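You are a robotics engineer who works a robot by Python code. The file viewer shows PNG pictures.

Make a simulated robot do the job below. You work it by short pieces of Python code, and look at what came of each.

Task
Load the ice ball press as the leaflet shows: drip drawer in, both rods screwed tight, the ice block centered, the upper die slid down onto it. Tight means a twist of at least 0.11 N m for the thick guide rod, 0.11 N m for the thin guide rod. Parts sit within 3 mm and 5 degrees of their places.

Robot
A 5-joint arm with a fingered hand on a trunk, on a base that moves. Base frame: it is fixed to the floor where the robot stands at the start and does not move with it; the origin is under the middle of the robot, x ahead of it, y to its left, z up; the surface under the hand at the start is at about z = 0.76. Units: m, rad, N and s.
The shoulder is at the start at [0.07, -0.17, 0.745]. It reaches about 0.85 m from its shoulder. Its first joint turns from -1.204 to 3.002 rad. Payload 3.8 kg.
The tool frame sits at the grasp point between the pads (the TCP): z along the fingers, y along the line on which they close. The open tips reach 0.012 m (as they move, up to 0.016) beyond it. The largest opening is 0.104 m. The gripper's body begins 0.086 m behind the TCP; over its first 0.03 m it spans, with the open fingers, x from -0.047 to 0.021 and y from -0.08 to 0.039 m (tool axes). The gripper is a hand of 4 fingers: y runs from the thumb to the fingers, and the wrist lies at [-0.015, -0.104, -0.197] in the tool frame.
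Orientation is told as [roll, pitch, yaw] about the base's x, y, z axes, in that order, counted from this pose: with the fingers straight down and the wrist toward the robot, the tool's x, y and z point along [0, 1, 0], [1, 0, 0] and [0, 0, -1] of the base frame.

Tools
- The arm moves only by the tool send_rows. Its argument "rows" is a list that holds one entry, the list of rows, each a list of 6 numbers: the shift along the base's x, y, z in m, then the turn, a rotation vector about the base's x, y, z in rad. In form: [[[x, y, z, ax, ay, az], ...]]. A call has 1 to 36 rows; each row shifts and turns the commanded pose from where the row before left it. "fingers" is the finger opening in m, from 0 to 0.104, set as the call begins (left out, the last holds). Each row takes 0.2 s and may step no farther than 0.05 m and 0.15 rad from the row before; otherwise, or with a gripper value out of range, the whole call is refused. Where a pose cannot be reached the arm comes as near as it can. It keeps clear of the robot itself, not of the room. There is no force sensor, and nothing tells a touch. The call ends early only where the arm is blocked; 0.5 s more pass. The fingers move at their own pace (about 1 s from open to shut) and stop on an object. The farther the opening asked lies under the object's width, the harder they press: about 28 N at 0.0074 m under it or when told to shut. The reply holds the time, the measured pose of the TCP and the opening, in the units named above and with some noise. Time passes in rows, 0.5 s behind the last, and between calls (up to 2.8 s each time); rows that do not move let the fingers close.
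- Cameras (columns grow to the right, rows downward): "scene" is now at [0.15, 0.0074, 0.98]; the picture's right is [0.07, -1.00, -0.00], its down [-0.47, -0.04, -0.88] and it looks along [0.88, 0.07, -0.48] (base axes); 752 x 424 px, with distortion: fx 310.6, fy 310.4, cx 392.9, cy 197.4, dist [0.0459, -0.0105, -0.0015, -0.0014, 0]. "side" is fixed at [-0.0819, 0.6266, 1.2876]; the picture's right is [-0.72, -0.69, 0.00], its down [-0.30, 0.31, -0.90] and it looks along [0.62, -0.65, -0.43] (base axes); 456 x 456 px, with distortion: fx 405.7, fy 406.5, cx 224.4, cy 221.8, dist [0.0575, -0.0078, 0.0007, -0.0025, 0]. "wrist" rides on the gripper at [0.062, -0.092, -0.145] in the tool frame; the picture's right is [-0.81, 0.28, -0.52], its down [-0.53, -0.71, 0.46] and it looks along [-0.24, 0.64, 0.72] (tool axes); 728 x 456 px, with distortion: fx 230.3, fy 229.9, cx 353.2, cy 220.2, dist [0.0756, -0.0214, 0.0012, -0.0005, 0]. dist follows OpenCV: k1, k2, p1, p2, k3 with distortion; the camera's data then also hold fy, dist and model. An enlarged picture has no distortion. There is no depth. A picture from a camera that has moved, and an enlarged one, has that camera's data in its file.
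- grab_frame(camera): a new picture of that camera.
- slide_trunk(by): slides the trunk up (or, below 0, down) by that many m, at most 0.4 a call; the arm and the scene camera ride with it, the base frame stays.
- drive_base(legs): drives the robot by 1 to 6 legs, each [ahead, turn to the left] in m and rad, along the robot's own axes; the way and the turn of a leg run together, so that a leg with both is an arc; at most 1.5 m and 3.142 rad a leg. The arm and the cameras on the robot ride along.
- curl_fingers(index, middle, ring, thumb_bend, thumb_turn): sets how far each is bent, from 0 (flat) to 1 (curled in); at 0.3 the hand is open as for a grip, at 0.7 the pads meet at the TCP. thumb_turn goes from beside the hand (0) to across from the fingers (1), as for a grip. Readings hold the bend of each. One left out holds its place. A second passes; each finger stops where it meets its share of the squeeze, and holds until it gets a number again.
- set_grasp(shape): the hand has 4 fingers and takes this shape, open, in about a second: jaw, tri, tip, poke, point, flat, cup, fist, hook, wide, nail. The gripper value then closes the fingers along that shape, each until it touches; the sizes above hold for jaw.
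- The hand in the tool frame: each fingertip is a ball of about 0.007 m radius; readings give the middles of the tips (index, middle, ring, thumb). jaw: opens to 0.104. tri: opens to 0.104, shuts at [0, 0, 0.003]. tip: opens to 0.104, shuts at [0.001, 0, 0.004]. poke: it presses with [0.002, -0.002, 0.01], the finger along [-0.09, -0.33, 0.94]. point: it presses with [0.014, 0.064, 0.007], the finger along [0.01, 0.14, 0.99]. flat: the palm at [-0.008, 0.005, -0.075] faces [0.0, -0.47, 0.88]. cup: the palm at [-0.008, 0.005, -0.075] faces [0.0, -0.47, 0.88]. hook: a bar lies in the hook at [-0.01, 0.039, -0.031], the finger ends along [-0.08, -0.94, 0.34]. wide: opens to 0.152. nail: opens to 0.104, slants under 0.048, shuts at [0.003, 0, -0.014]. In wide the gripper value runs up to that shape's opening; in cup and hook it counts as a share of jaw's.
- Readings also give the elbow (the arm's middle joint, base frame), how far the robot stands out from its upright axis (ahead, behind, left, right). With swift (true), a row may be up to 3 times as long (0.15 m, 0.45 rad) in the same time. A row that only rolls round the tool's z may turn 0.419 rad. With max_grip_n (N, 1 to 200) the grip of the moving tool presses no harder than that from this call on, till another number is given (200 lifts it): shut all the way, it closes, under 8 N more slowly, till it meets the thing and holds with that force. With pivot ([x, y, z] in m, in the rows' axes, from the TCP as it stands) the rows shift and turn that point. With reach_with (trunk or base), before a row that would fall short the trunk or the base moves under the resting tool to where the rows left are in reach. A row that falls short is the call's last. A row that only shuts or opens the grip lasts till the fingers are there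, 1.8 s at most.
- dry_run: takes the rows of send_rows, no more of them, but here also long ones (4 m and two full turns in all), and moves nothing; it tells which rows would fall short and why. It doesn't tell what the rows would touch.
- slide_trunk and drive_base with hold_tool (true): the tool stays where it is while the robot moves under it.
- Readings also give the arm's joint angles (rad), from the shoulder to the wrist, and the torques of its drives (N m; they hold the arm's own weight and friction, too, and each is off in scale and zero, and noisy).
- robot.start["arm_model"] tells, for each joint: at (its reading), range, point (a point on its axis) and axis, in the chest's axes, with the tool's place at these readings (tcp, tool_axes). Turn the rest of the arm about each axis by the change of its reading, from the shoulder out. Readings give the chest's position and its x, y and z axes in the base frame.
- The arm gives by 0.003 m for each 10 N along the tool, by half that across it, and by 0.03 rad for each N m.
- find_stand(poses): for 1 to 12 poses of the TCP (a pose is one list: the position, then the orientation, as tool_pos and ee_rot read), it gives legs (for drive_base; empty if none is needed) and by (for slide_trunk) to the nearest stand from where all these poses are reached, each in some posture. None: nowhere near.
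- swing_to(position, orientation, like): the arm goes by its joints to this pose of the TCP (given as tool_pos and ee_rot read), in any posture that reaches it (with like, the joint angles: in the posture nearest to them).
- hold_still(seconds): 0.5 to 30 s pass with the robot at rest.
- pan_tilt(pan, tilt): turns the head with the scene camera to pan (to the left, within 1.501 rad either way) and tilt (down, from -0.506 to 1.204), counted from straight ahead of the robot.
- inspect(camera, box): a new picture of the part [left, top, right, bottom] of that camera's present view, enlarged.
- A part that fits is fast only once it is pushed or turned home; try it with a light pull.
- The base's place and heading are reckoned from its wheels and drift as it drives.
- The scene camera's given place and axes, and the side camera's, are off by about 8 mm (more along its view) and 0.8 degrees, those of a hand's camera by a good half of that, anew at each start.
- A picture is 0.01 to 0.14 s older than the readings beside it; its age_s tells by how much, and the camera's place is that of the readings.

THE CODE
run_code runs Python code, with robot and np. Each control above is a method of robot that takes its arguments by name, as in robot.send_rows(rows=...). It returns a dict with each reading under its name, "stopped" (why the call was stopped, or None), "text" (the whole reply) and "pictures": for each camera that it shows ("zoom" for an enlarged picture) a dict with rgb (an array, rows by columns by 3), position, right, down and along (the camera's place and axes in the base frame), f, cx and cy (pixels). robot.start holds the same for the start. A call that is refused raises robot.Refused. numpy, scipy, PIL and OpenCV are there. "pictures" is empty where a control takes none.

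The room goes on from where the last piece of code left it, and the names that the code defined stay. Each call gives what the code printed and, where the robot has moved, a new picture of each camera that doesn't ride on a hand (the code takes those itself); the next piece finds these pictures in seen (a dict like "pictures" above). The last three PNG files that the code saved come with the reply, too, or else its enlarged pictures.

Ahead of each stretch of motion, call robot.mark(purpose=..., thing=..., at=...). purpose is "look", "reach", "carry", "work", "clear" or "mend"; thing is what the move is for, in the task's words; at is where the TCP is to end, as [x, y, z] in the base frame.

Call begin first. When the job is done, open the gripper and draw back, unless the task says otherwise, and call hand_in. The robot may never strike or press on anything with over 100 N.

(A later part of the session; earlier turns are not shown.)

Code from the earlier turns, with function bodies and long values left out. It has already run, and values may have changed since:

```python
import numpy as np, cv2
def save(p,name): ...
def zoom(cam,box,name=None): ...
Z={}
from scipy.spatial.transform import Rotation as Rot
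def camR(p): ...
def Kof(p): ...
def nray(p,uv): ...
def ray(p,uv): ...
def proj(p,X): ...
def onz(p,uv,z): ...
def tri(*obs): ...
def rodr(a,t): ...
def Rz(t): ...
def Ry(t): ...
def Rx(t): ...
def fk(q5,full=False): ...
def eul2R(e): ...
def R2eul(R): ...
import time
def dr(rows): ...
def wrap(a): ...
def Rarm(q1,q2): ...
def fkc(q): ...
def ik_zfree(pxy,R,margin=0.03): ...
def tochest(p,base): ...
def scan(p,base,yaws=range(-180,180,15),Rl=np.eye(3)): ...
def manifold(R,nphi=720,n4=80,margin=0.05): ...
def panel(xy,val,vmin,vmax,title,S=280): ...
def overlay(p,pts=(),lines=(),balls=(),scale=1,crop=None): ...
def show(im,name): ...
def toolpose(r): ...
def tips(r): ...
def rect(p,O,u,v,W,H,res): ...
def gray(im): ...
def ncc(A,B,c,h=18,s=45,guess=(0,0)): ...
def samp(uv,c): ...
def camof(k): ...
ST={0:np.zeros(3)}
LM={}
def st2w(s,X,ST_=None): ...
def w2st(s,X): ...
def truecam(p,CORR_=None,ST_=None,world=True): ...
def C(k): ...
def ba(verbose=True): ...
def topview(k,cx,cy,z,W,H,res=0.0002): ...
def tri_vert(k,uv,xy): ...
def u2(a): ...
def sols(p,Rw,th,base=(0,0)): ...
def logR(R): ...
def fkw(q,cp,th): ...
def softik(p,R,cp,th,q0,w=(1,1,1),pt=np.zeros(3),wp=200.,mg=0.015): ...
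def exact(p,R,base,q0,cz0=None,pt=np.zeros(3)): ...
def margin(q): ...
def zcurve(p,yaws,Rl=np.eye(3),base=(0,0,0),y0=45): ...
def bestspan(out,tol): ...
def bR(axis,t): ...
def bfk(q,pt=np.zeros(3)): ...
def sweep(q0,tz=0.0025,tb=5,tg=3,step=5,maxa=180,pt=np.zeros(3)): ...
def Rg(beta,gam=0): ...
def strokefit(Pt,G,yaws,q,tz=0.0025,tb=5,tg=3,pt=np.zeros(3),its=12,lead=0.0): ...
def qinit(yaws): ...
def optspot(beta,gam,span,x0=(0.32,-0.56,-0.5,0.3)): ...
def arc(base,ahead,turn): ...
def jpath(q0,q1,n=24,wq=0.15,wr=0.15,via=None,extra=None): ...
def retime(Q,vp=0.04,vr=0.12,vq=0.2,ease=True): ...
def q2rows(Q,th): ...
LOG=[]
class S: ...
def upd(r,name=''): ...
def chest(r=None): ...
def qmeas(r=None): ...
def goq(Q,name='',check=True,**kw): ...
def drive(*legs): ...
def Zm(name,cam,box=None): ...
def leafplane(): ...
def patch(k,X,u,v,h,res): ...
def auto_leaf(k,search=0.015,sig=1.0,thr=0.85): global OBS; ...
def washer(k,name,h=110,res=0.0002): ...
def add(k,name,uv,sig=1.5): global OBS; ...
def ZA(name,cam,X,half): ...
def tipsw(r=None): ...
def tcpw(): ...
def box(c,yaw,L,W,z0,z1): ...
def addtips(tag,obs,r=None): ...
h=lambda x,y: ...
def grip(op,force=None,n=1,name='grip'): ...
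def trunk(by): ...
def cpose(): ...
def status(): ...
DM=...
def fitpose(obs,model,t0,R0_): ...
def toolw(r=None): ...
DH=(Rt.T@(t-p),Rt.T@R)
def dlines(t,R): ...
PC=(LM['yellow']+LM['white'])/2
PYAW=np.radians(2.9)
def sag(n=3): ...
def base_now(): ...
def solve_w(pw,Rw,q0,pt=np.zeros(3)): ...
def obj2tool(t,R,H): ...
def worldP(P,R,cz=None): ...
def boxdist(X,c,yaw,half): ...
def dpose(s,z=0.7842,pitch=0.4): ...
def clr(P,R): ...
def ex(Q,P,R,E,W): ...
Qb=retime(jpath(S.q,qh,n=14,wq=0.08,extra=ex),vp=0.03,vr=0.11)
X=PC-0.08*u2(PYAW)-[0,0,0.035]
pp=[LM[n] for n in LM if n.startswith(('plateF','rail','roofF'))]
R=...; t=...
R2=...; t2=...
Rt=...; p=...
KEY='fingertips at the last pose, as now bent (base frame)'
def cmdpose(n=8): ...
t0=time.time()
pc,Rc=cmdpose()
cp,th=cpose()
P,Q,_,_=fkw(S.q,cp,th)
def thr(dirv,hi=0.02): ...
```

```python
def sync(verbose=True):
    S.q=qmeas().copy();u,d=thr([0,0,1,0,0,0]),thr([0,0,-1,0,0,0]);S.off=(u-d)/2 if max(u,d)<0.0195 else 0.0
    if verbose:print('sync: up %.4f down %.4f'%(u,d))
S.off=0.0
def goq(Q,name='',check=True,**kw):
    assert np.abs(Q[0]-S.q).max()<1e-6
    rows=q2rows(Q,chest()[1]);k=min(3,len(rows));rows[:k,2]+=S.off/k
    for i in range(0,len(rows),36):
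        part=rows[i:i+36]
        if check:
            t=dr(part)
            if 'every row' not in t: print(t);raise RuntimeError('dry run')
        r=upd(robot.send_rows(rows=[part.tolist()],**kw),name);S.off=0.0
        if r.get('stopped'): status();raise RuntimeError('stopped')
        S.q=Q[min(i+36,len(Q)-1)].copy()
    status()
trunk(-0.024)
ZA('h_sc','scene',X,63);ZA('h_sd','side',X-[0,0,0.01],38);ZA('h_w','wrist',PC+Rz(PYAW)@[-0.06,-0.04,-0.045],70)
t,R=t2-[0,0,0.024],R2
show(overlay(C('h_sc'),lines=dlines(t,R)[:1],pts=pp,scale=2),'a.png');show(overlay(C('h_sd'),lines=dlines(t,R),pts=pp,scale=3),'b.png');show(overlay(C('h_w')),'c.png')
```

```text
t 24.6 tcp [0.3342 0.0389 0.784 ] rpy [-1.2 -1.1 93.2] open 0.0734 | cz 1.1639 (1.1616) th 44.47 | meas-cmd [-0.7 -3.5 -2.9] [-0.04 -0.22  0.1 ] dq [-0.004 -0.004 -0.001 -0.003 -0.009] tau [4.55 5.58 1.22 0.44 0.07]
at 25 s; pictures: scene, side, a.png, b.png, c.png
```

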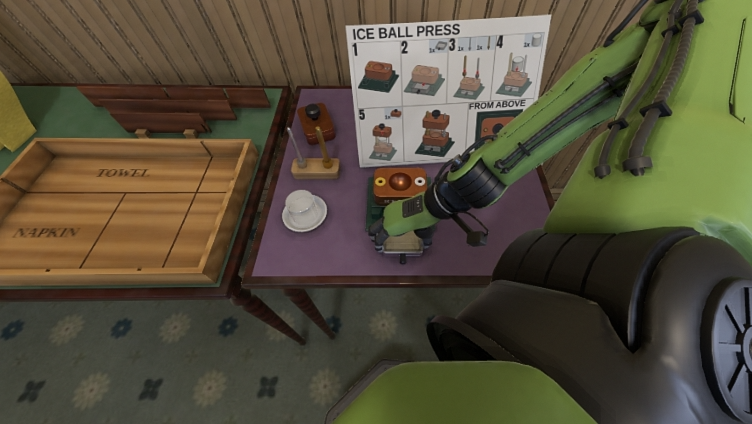

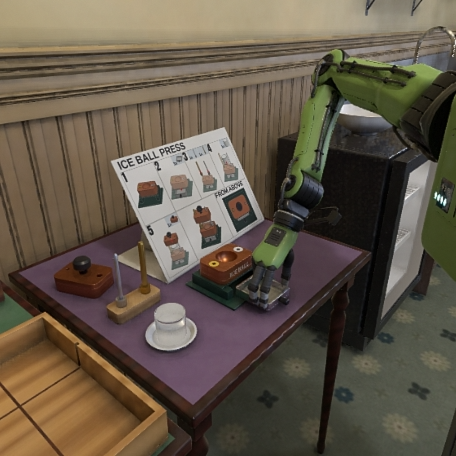

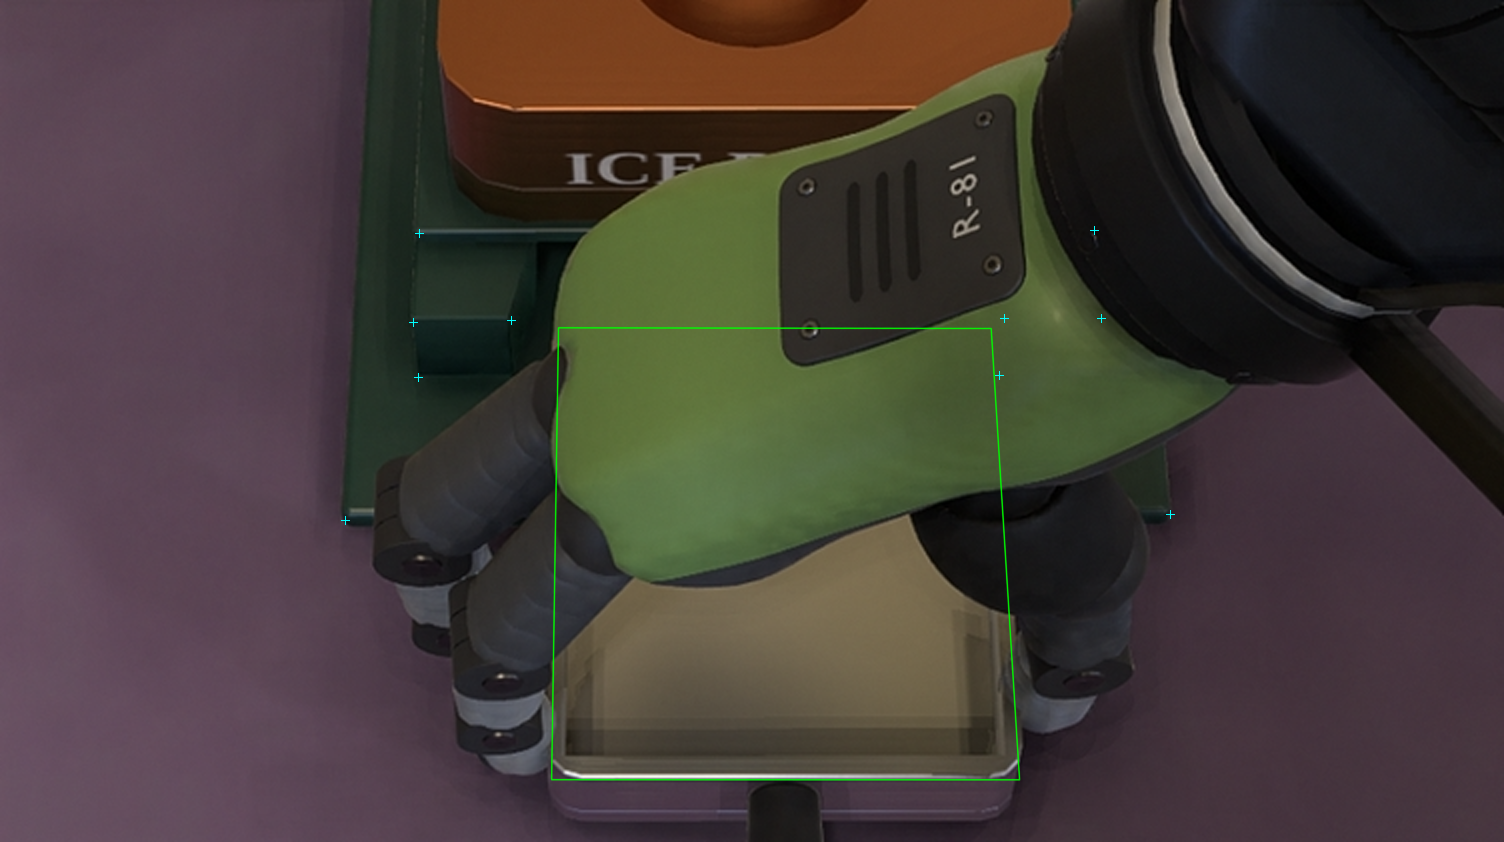

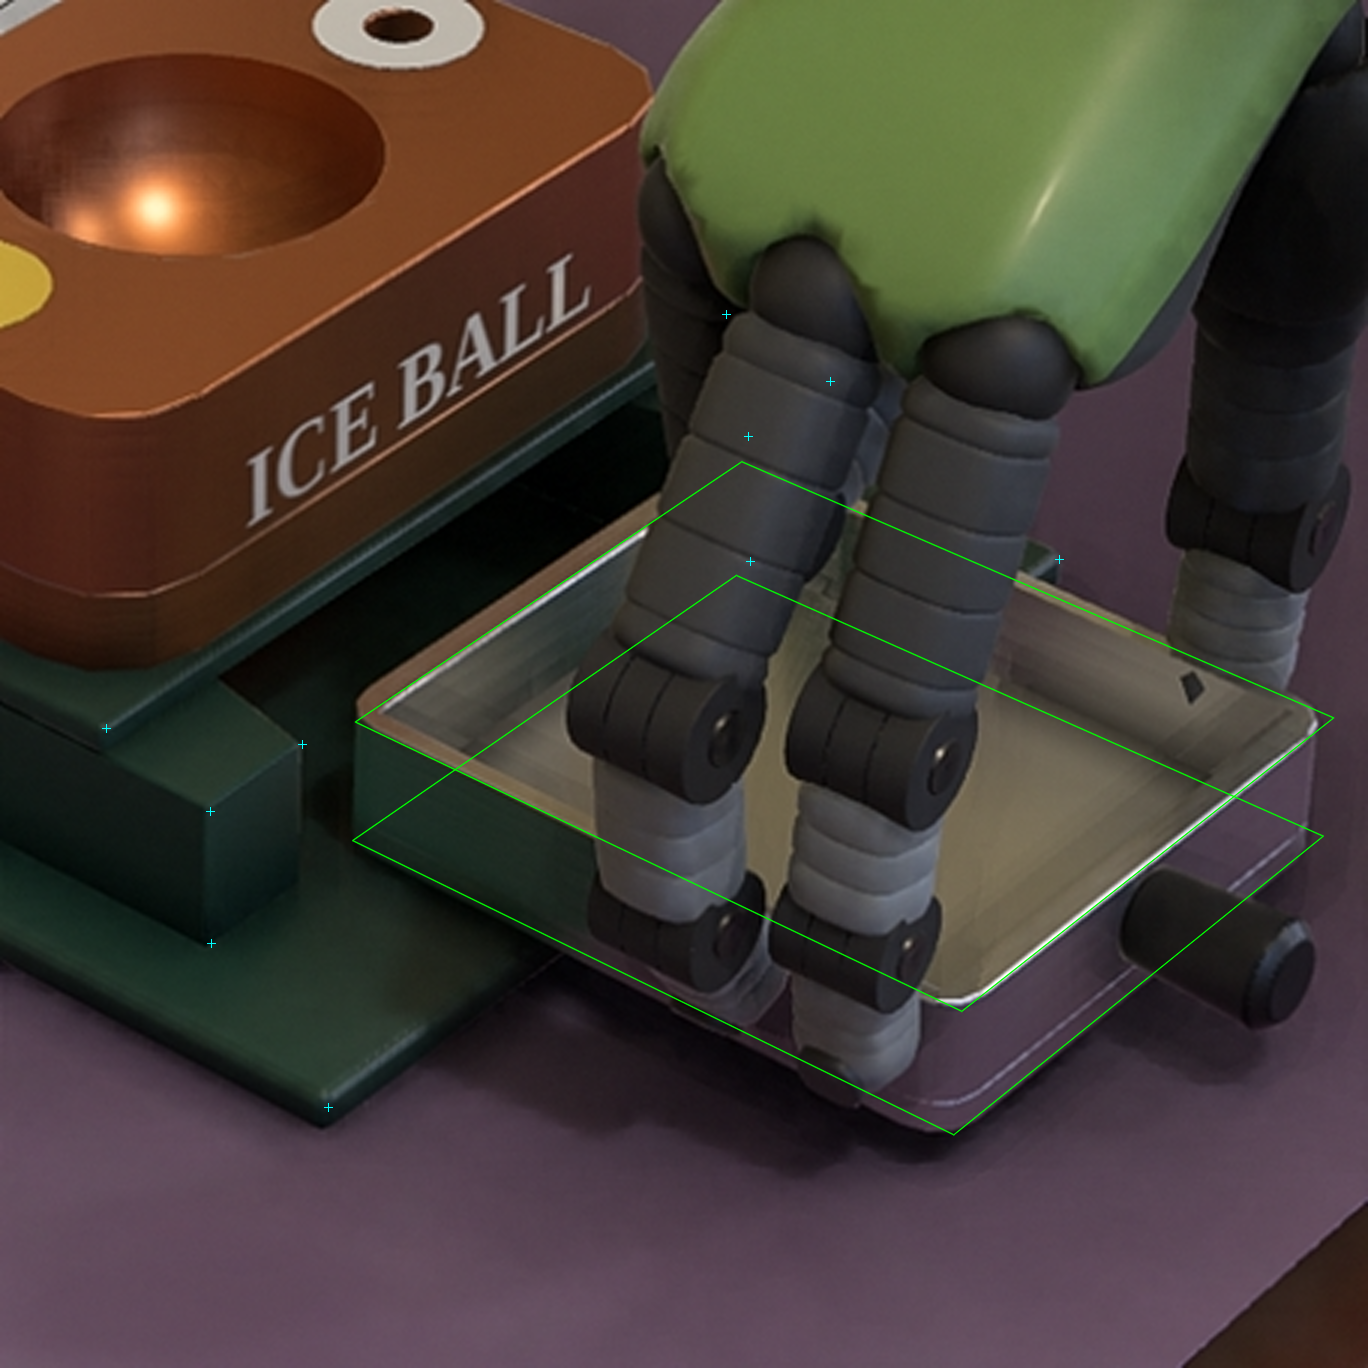

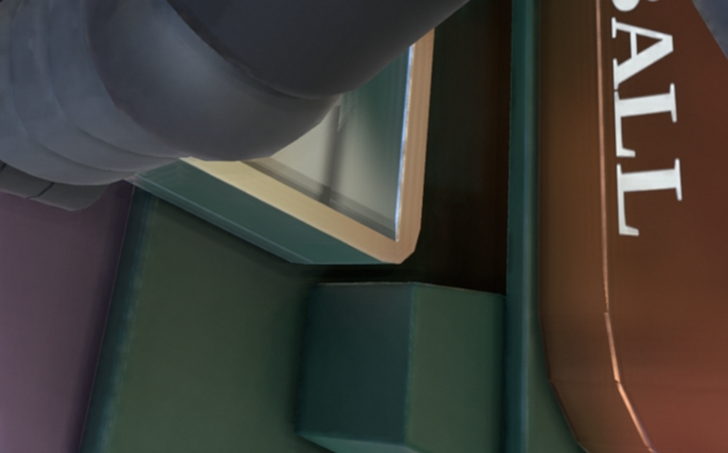

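```python
def relpose(dp,drot=(0,0,0),pt=np.zeros(3),q=None,q0=None):
    """joints for the present pose shifted by dp (world) and turned by drot (world) about the tool point pt; also the trunk slide that it needs"""
    cp,th=cpose();th=th+ST[S.stand][2];q=S.q if q is None else q;P,R,_,_=fkw(q,(0,0,0),th)
    qq,cz,e=exact(P+R@pt+np.array(dp),Rot.from_rotvec(drot).as_matrix()@R,(0,0,th),q if q0 is None else q0,cz0=0.0,pt=pt);assert e<1e-6,e
    return qq,cz
sync()
RP=Rz(PYAW);Q=[S.q]
for s,l in((0.003,0.0018),(0.008,0.0032),(0.015,0.0033),(0.023,0.0033),(0.032,0.0033),(0.041,0.0033),(0.046,0.0033)):
    f=l/0.0033;q,dz=relpose(RP@[s,l,0],RP@np.radians([-0.5*f,0.1*f,-0.25*f]),pt=DH[0]);Q.append(q);print(s,round(-dz*1000,1))
S.off*=0.5
robot.mark(purpose='work',thing='drip drawer',at=[0.380,0.044,0.783])
goq(np.array(Q),'drawer in')
X=PC-0.06*u2(PYAW)-[0,0,0.04]
ZA('h_sc','scene',X,63);ZA('h_sd','side',X,45);ZA('h_w','wrist',PC+Rz(PYAW)@[-0.06,-0.04,-0.045],90)
t,R=dpose(-0.0543)
show(overlay(C('h_sc'),lines=dlines(t,R)[:1],pts=pp),'a.png');show(overlay(C('h_sd'),lines=dlines(t,R)[:1],pts=pp,scale=2),'b.png');show(overlay(C('h_w')),'c.png')
```

```text
sync: up 0.0038 down 0.0041
0.003 2.0
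0.008 3.2
0.015 2.6
0.023 2.1
0.032 1.8
0.041 1.9
0.046 2.1
t 26.4 tcp [0.3806 0.0454 0.7856] rpy [-0.7 -0.9 92.8] open 0.0729 | cz 1.1639 (1.1621) th 44.47 | meas-cmd [-0.1 -1.4 -1.9] [ 0.36  0.43 -0.16] dq [-0.001 -0.005 -0.004  0.009  0.   ] tau [6.83 6.7  0.4  0.27 0.09]
at 26 s; pictures: scene, side, a.png, b.png, c.png
```

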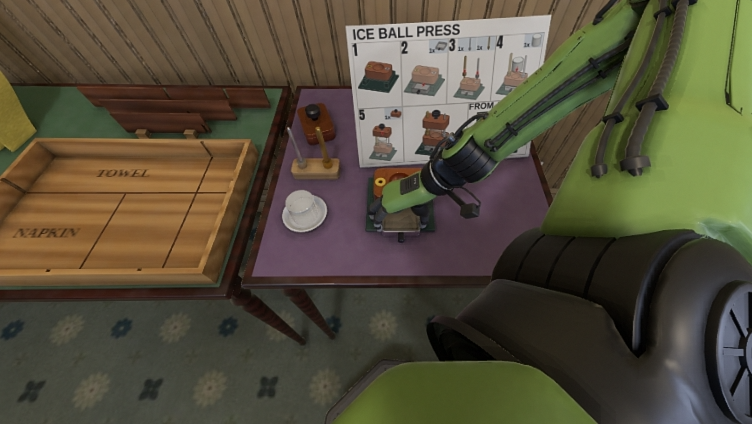

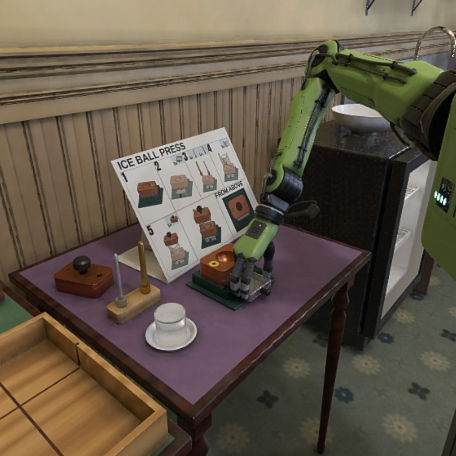

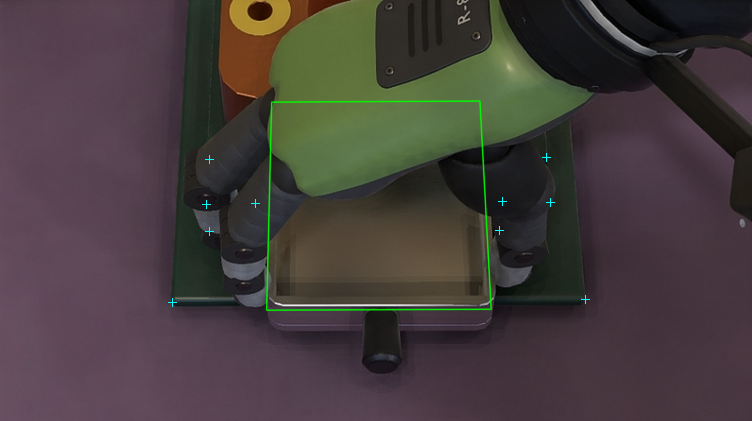

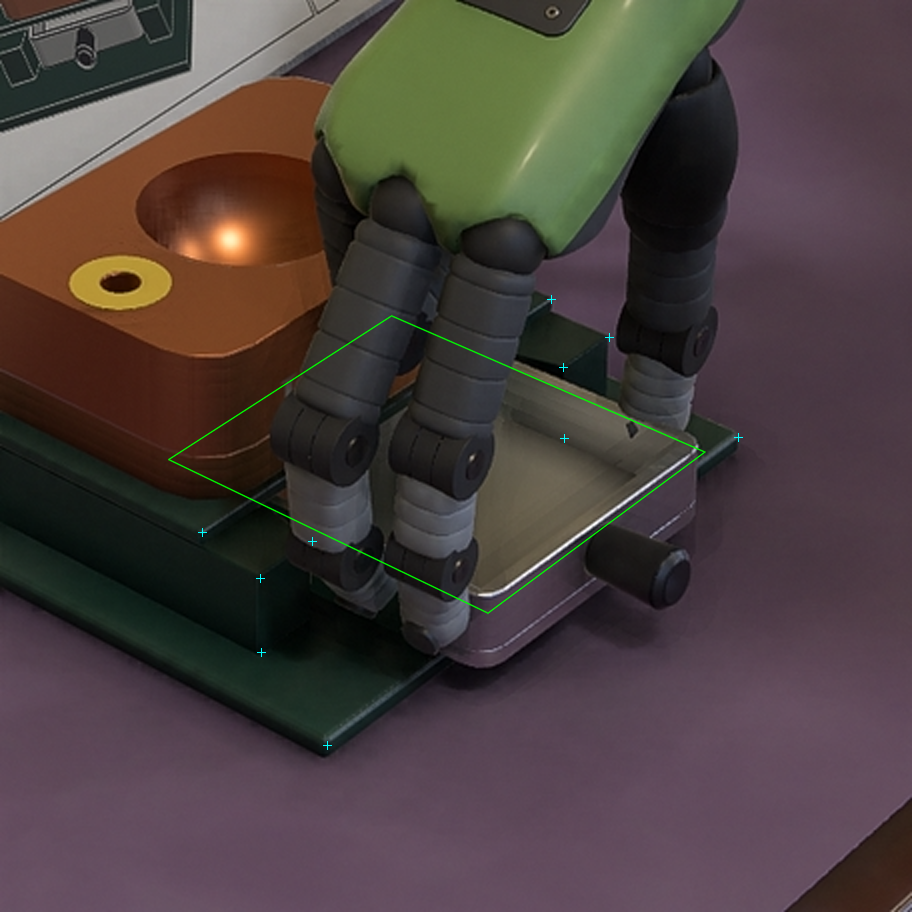

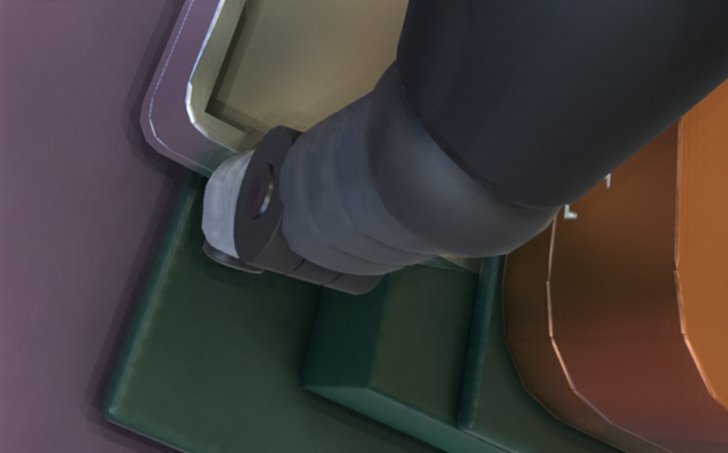

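```python
def softrel(dp,drot=(0,0,0),pt=np.zeros(3),q=None,q0=None,w=(1,1,1),wp=200.):
    cp,th=cpose();th=th+ST[S.stand][2];q=S.q if q is None else q;P,R,_,_=fkw(q,(0,0,0),th)
    return softik(P+R@pt+np.array(dp),Rot.from_rotvec(drot).as_matrix()@R,(0,0,0),th,q if q0 is None else q0,w=w,pt=pt,wp=wp)
grip(0.098,name='release')
sync()
Q=[S.q]
for s in(-0.008,-0.025,-0.045,-0.057,-0.061):
    q,dz=relpose(RP@[s,-0.002*s/-0.061,0]);Q.append(q);print(s,round(-dz*1000,1),q.round(2))
robot.mark(purpose='reach',thing='drip drawer knob',at=[0.320,0.040,0.786])
goq(np.array(Q),'back from drawer')
X=PC-0.08*u2(PYAW)-[0,0,0.04]
ZA('h_sc','scene',X,63);ZA('h_sd','side',X,45);ZA('h_w','wrist',X,150)
t,R=dpose(-0.0543)
show(overlay(C('h_sc'),lines=dlines(t,R)[:1],pts=pp),'a.png');show(overlay(C('h_sd'),lines=dlines(t,R)[:1],pts=pp,scale=2),'b.png');show(overlay(C('h_w'),lines=dlines(t,R)[:1]),'c.png')
```

```text
t 28.2 tcp [0.3809 0.0453 0.7856] rpy [-0.7 -0.9 92.8] open 0.0961 | cz 1.1639 (1.1640) th 44.47 | meas-cmd [ 0.4 -1.3 -1.9] [ 0.36  0.43 -0.15] dq [-0.001 -0.006 -0.004  0.009  0.   ] tau [6.24 6.53 0.09 0.25 0.12]
   tips [[0.008, 0.0564, 0.0039], [-0.0087, 0.0563, 0.0037], [-0.0248, -0.0067, -0.0559], [0.0004, -0.0569, 0.0022]] [0.32, 0.32, 0.95, 0.34, 0.98]
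sync: up 0.0053 down 0.0022
-0.008 -0.6 [-0.92  1.88  2.23 -0.16  1.19]
-0.025 -1.0 [-0.94  1.86  2.28 -0.22  1.17]
-0.045 0.1 [-0.95  1.84  2.34 -0.29  1.14]
-0.057 1.7 [-0.96  1.82  2.38 -0.33  1.12]
-0.061 2.4 [-0.96  1.82  2.4  -0.34  1.12]
t 29.6 tcp [0.3188 0.0404 0.7894] rpy [-0.8 -0.7 92.8] open 0.0961 | cz 1.1639 (1.1640) th 44.47 | meas-cmd [-0.5  0.1  0.1] [-0.06 -0.07  0.03] dq [ 0.004  0.005  0.006 -0.007  0.006] tau [5.06 6.14 1.36 0.37 0.15]
at 30 s; pictures: scene, side, a.png, b.png, c.png
```

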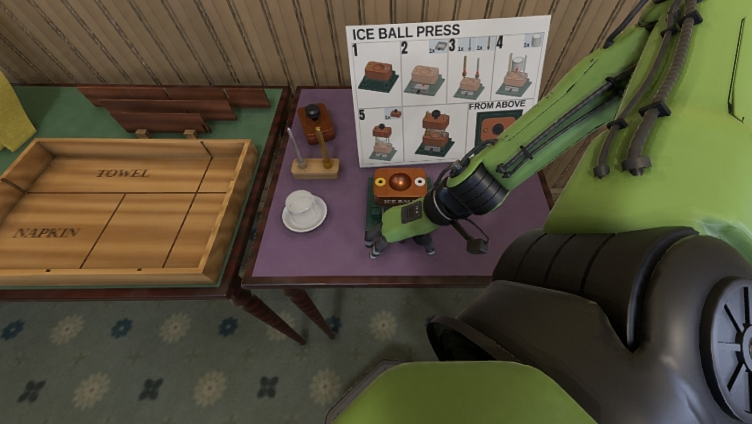

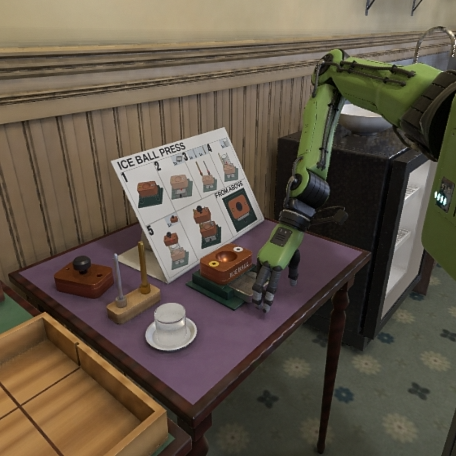

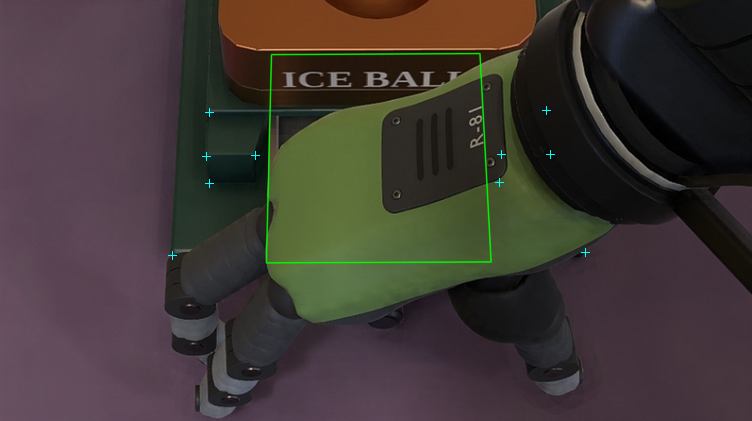

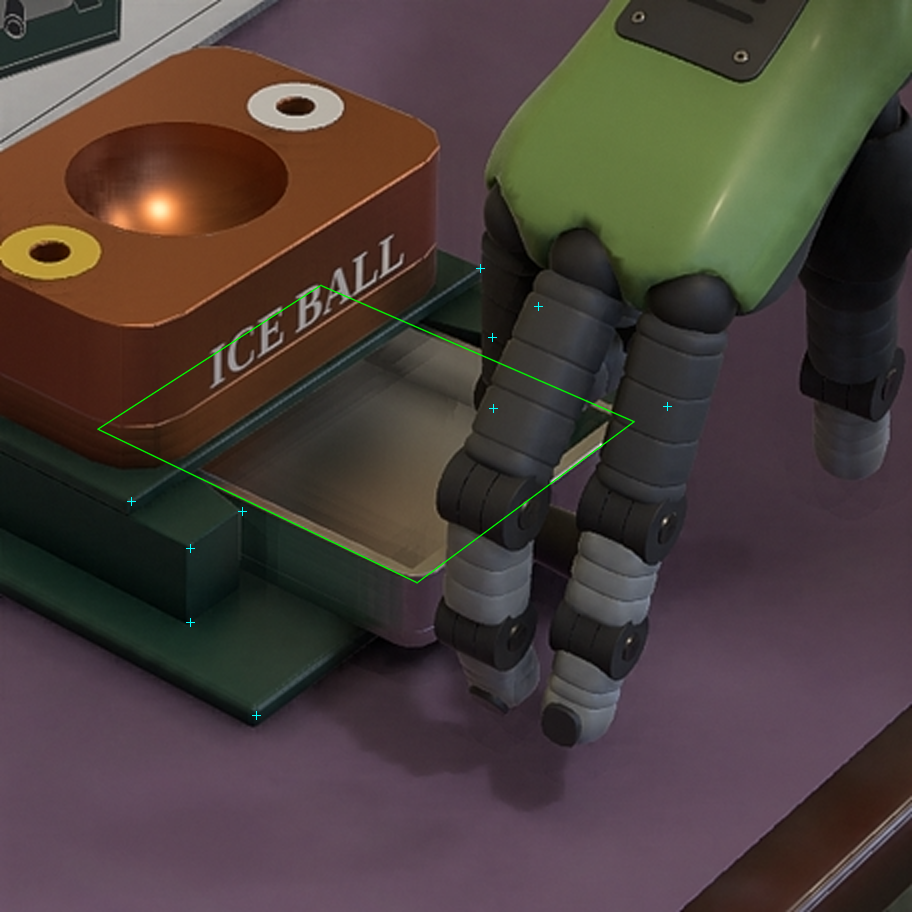

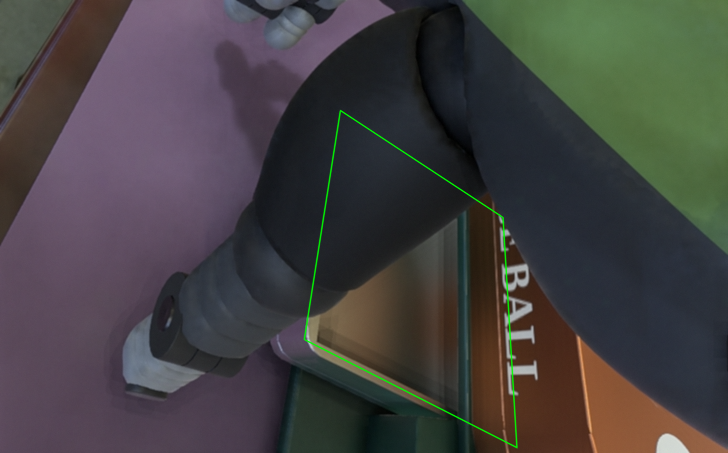

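```python
def prs(X): return (np.asarray(X)-PC)@RP
print('knob end',prs(onz(C('h_sc'),(385,320),0.7753)),'corner',prs(onz(C('h_sd'),h(415,572),0.7839)))
sync()
ptm=np.array([-0.0096,0.007,0.004]);p,Rt=toolw();tip0=p+Rt@ptm;print(prs(tip0),tip0[2])
Q=[S.q];q=S.q
for s,l,z in((-0.131,0.004,0.783),(-0.131,0.002,0.780),(-0.1305,0.001,0.7785),(-0.129,0.0005,0.778),(-0.125,0.0005,0.7778),(-0.117,0.001,0.7775),(-0.107,0.0015,0.7775),(-0.097,0.002,0.7775),(-0.088,0.002,0.7775),(-0.081,0.002,0.7775),(-0.077,0.002,0.7775),(-0.0745,0.002,0.7775)):
    tg=PC+RP@[s,l,0];tg[2]=z;q,e,a=softrel(tg-tip0,pt=ptm,q0=q,wp=30);Q.append(q);print(s,(e*1000).round(1),a.round(1),q.round(2))
```

```text
knob end [-0.116  -0.0022 -0.0512] corner [-0.0954  0.0357 -0.0426]
sync: up 0.0039 down 0.0043
[-0.1304  0.0052 -0.0409] 0.785619063879208
-0.131 [ 0.  -0.1  0.1] [-0.4  0.3 -0.2] [-0.96  1.81  2.39 -0.33  1.11]
-0.131 [ 0.  -0.2  0.2] [-0.6  0.5 -0.3] [-0.97  1.79  2.38 -0.32  1.09]
-0.1305 [ 0.  -0.2  0.2] [-0.7  0.6 -0.3] [-0.97  1.79  2.38 -0.31  1.09]
-0.129 [ 0.  -0.2  0.2] [-0.5  0.5 -0.3] [-0.97  1.79  2.37 -0.31  1.09]
-0.125 [ 0.  -0.1  0.1] [-0.3  0.3 -0.2] [-0.97  1.8   2.36 -0.3   1.1 ]
-0.117 [ 0.  -0.1  0.1] [-0.2  0.2 -0.1] [-0.96  1.81  2.34 -0.28  1.11]
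-0.107 [-0.  0. -0.] [ 0. -0.  0.] [-0.95  1.83  2.32 -0.26  1.13]
-0.097 [-0.   0.1 -0.1] [ 0.1 -0.1  0.1] [-0.94  1.85  2.29 -0.23  1.15]
-0.088 [-0.   0.2 -0.2] [ 0.2 -0.3  0.2] [-0.94  1.86  2.26 -0.21  1.16]
-0.081 [-0.   0.2 -0.2] [ 0.2 -0.3  0.2] [-0.93  1.87  2.24 -0.19  1.17]
-0.077 [-0.   0.2 -0.2] [ 0.2 -0.2  0.1] [-0.93  1.87  2.23 -0.17  1.18]
-0.0745 [-0.   0.2 -0.2] [ 0.1 -0.2  0.1] [-0.93  1.87  2.22 -0.16  1.18]
at 30 s; pictures: scene, side
```

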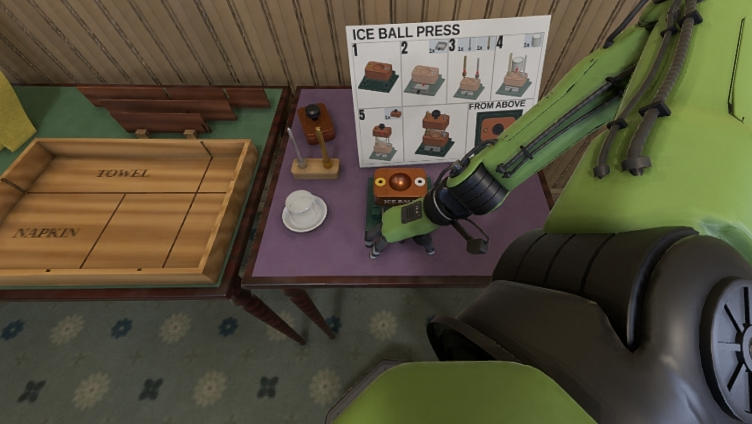

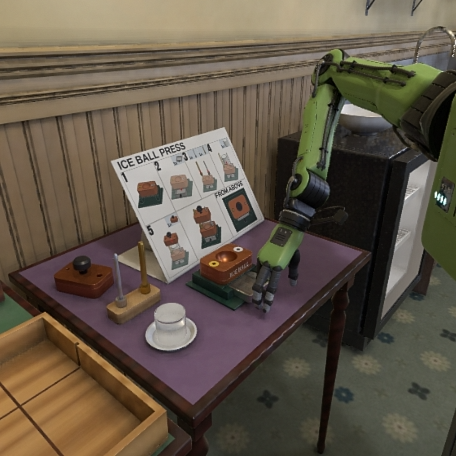

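```python
Q=[S.q];q=S.q
for s,l,z in((-0.131,0.004,0.7835),(-0.131,0.002,0.781),(-0.1305,0.0005,0.779),(-0.1295,-0.0005,0.778),(-0.128,-0.001,0.7775),(-0.124,-0.001,0.7772),(-0.117,-0.0005,0.777),(-0.107,0.0,0.777),(-0.097,0.0005,0.777),(-0.088,0.0005,0.777),(-0.081,0.0005,0.777),(-0.076,0.0005,0.777),(-0.073,0.0005,0.777)):
    tg=PC+RP@[s,l,0];tg[2]=z;q,e,a=softrel(tg-tip0,pt=ptm,q0=q,wp=30);Q.append(q);assert np.abs(e).max()<0.0008 and np.abs(a).max()<3,(e,a)
robot.mark(purpose='work',thing='drip drawer',at=[0.378,0.036,0.781])
goq(np.array(Q),'push drawer',fingers=0.0,max_grip_n=10.)
print(S.r['fingertips'],prs(tipsw()))
X=PC-0.05*u2(PYAW)-[0,0,0.04]
ZA('h_sc','scene',X,63);ZA('h_sd','side',X,45);ZA('h_w','wrist',X,150)
t,R=dpose(-0.0035)
show(overlay(C('h_sc'),lines=dlines(t,R)[:1],pts=pp),'a.png');show(overlay(C('h_sd'),lines=dlines(t,R)[:1],pts=pp,scale=2),'b.png');show(overlay(C('h_w'),lines=dlines(t,R)[:1]),'c.png')
```

```text
t 32.7 tcp [0.3754 0.0407 0.7805] rpy [-1.3 -0.5 92.5] open 0.0143 | cz 1.1639 (1.1645) th 44.47 | meas-cmd [-0.8 -0.  -1.3] [0.12 0.11 0.24] dq [-0.001 -0.002  0.001  0.    -0.004] tau [ 5.2   5.95 -0.18  0.08  0.02]
[[0.0095, 0.0126, 0.0052], [-0.0095, 0.0163, 0.0047], [-0.0248, -0.0067, -0.0559], [-0.0006, -0.0162, 0.0032]] [[-0.0928  0.0081 -0.0513]
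 [-0.0738  0.0115 -0.0503]
 [-0.0602 -0.0122  0.0104]
 [-0.0831 -0.0209 -0.0493]]
at 33 s; pictures: scene, side, a.png, b.png, c.png
```

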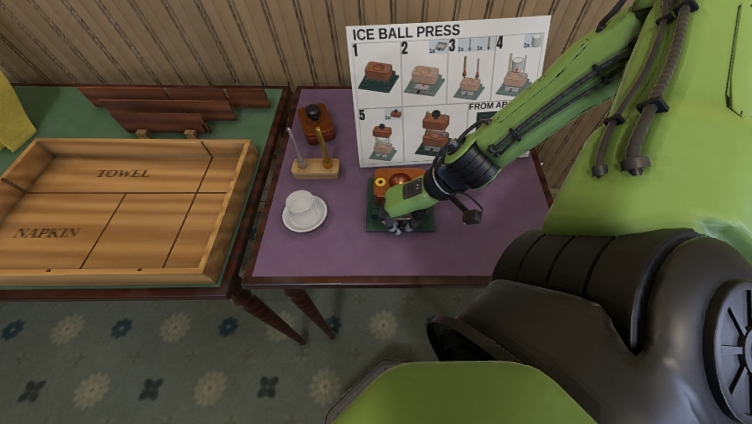

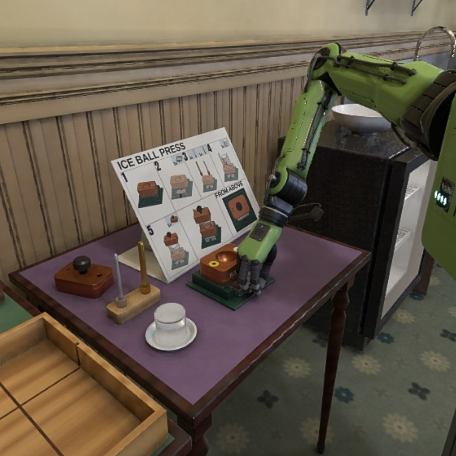

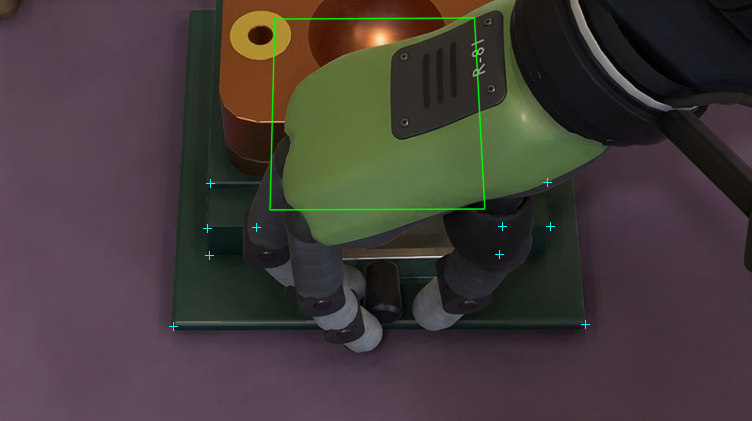

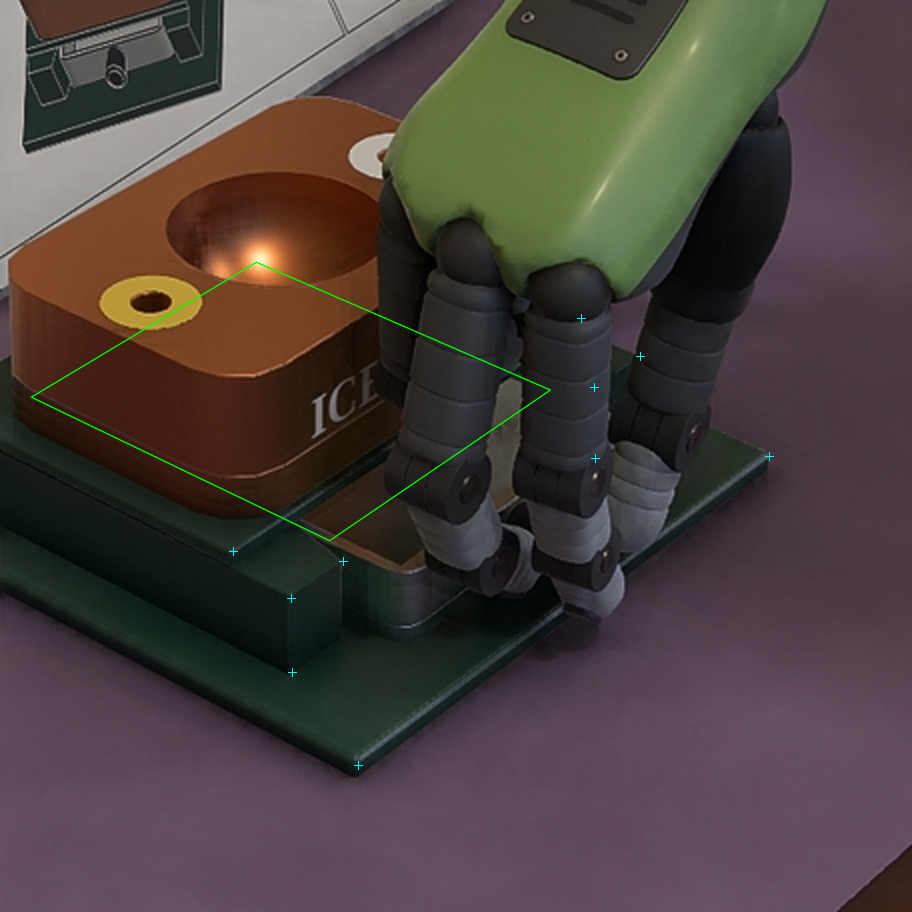

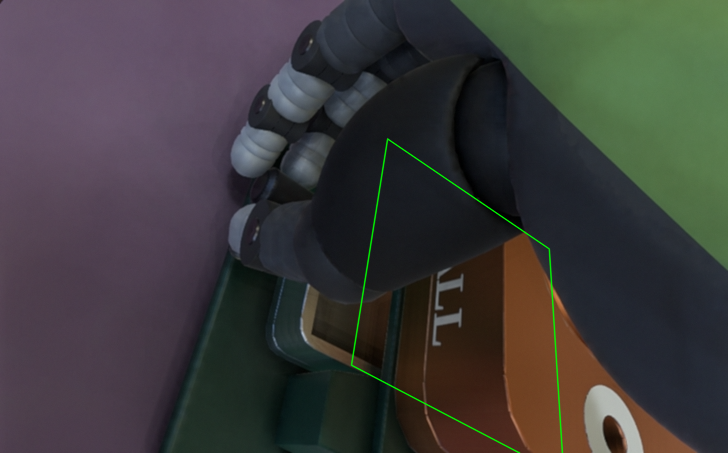

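```python
print('corner',prs(onz(C('h_sd'),h(410,570),0.7839)),'knob end',prs(onz(C('h_sc'),(384,313),0.7753)))
sync();p,Rt=toolw();tip0=p+Rt@ptm;print(prs(tip0),tip0[2])
def tippath(L):
    Q=[S.q];q=S.q
    for s,l,z in L:
        tg=PC+RP@[s,l,0];tg[2]=z;q,e,a=softrel(tg-tip0,pt=ptm,q0=q,wp=30);Q.append(q);assert np.abs(e).max()<0.0008 and np.abs(a).max()<3,(e,a)
    return np.array(Q)
robot.mark(purpose='mend',thing='drip drawer',at=[0.353,0.039,0.782])
l0=prs(tip0)[1]
goq(tippath([(-0.075,l0,0.777),(-0.083,l0,0.7772),(-0.092,0.0005,0.7772),(-0.097,0.0,0.7772)]),'back off',fingers=0.03,max_grip_n=200.)
grip(0.0,name='shut')
print(prs(tipsw()))
ZA('h_sc','scene',X,63);ZA('h_sd','side',X,45)
show(overlay(C('h_sc'),pts=pp,balls=[(x,0.007) for x in tipsw()],scale=2),'a.png');show(overlay(C('h_sd'),pts=pp,scale=2),'b.png')
```

```text
corner [-0.0669  0.0356 -0.0426] knob end [-0.0853 -0.0022 -0.0512]
sync: up 0.0038 down 0.0038
[-0.0738  0.0022 -0.0497] 0.7767779587898678
t 34.3 tcp [0.3523 0.0366 0.7805] rpy [-2.3  0.4 91.7] open 0.0308 | cz 1.1639 (1.1635) th 44.46 | meas-cmd [ 0.2 -0.9 -1.2] [-0.06  0.02 -0.12] dq [-0.     0.     0.    -0.001 -0.   ] tau [4.78 5.76 0.9  0.34 0.07]
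t 36.0 tcp [0.3526 0.0367 0.7805] rpy [-2.5  0.4 91.9] open 0.0 | cz 1.1639 (1.1635) th 44.46 | meas-cmd [ 0.6 -0.7 -1.2] [-0.06 -0.1   0.05] dq [-0.     0.002 -0.002 -0.    -0.   ] tau [5.19 6.16 0.76 0.26 0.1 ]
   tips [[0.0094, 0.0025, 0.0042], [-0.0096, 0.0026, 0.0039], [-0.0248, -0.0067, -0.0559], [-0.0004, -0.0048, 0.0034]] [0.7, 0.71, 0.96, 0.7, 1.0]
[[-0.1157 -0.0047 -0.0506]
 [-0.0968 -0.005  -0.0495]
 [-0.0844 -0.0142  0.011 ]
 [-0.1062 -0.0122 -0.0493]]
at 36 s; pictures: scene, side, a.png, b.png
```

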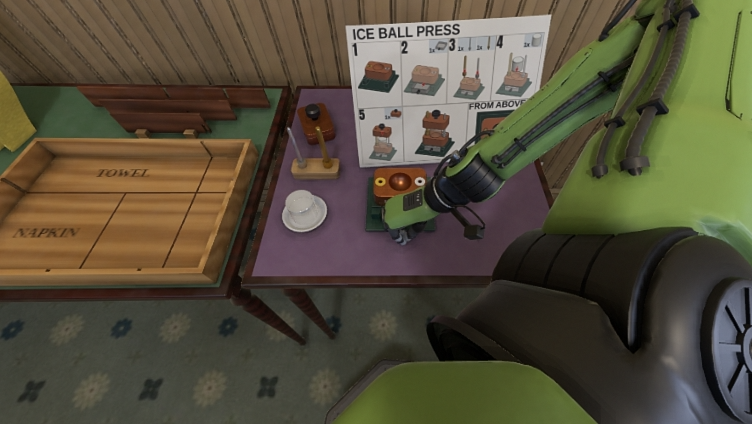

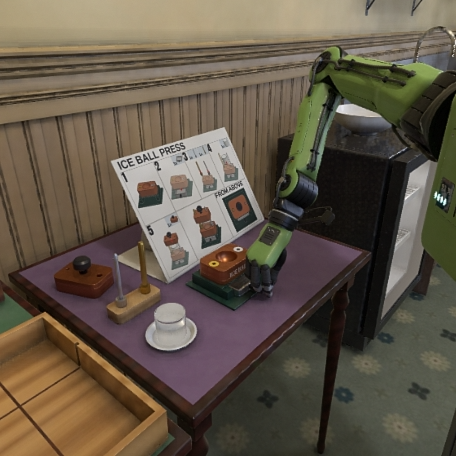

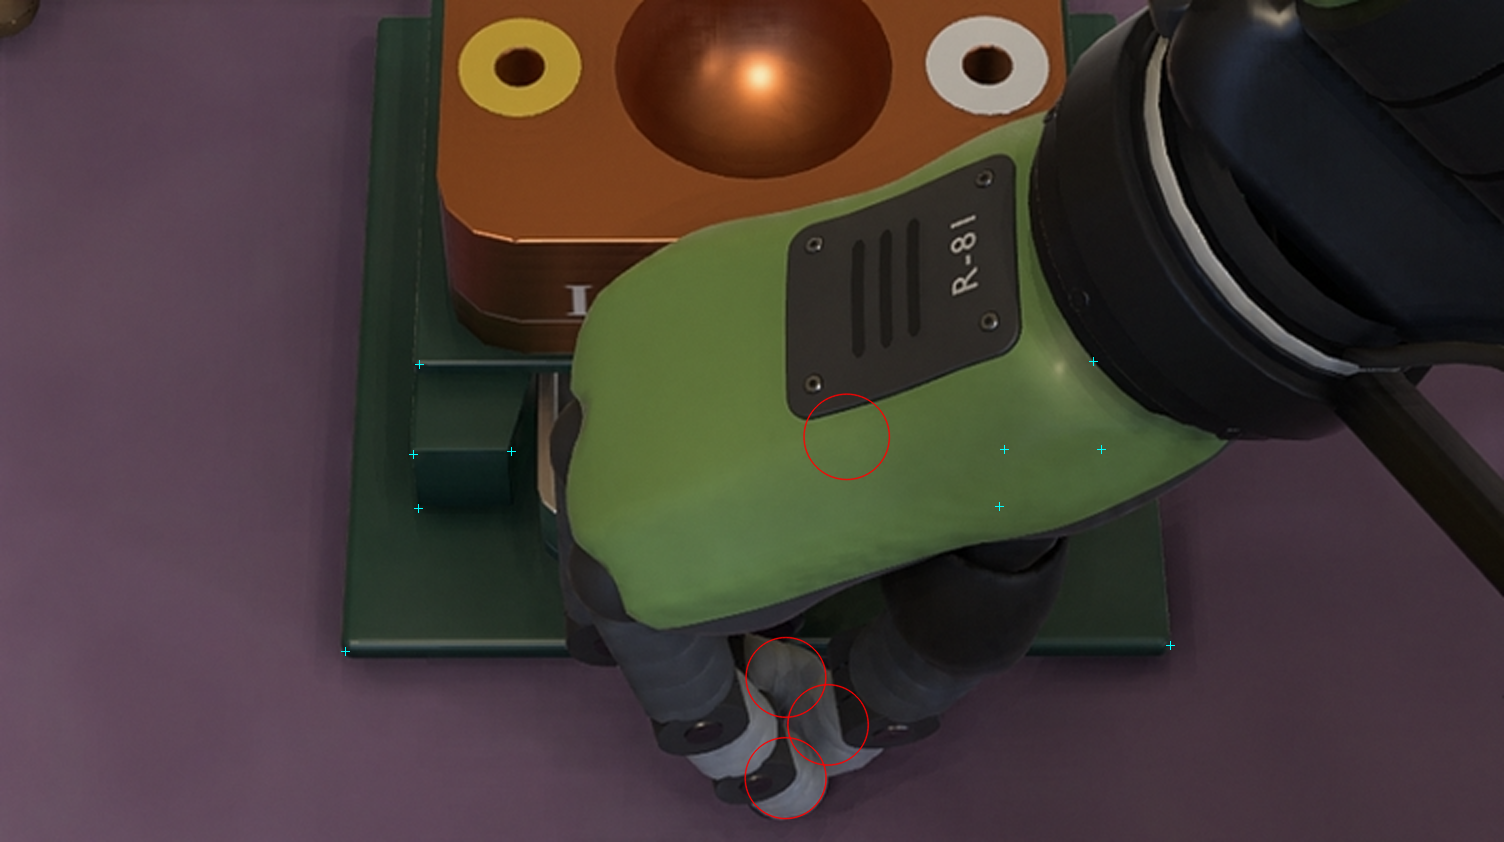

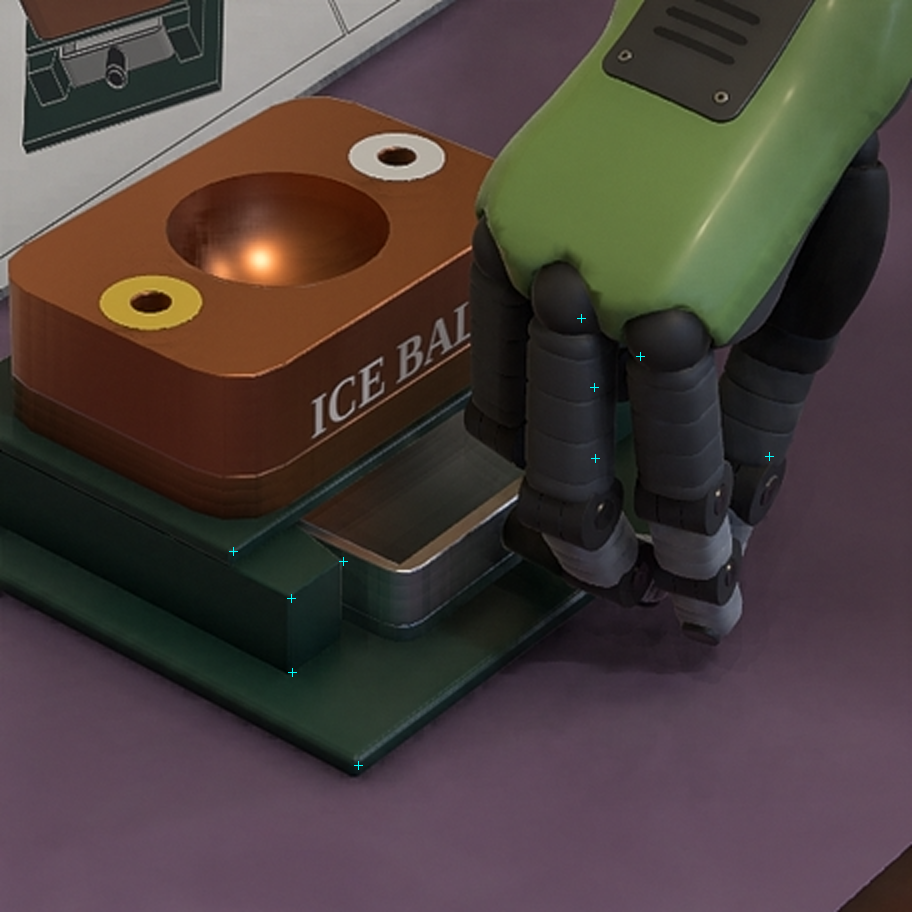

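```python
ptm=np.array([-0.0096,0.0026,0.0039]);sync();p,Rt=toolw();tip0=p+Rt@ptm;print(prs(tip0),tip0[2])
robot.mark(purpose='work',thing='drip drawer',at=[0.377,0.040,0.781])
goq(tippath([(-0.095,-0.0035,0.7775),(-0.090,-0.003,0.7775),(-0.084,-0.003,0.7775),(-0.079,-0.003,0.7775),(-0.075,-0.003,0.7775),(-0.0725,-0.003,0.7775)]),'push home')
print(S.r['fingertips'],prs(tipsw()))
ZA('h_sc','scene',X,63);ZA('h_sd','side',X,45);ZA('h_w','wrist',PC+RP@[-0.05,-0.035,-0.045],80)
t,R=dpose(-0.0035)
show(overlay(C('h_sc'),lines=dlines(t,R)[:1],pts=pp),'a.png');show(overlay(C('h_sd'),lines=dlines(t,R)[:1],pts=pp,scale=2),'b.png');show(overlay(C('h_w'),lines=dlines(t,R)[:1],pts=pp),'c.png')
print(washer('h_sd','yellow'))
```

```text
sync: up 0.0038 down 0.0040
[-0.0968 -0.005  -0.0495] 0.7769981632945177
t 37.8 tcp [0.3758 0.0406 0.7799] rpy [-2.1  0.2 92.2] open 0.0 | cz 1.1639 (1.1622) th 44.46 | meas-cmd [-1.4  0.2 -2.3] [0.1  0.17 0.1 ] dq [0.    0.003 0.003 0.001 0.006] tau [ 7.34  6.25 -0.91 -0.32 -0.07]
[[0.0076, 0.0021, 0.0037], [-0.0103, -0.0006, 0.0027], [-0.025, -0.0047, -0.0655], [-0.0001, 0.0007, 0.001]] [[-0.0906 -0.0026 -0.0505]
 [-0.0728 -0.0056 -0.0489]
 [-0.0607 -0.0098  0.0198]
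 [-0.083  -0.0041 -0.0476]]
h_sd yellow dia 21.9 22.1 off mm [-0.3 -0.1]
[ 75.0498 150.6202]
at 38 s; pictures: scene, side, a.png, b.png, c.png
```

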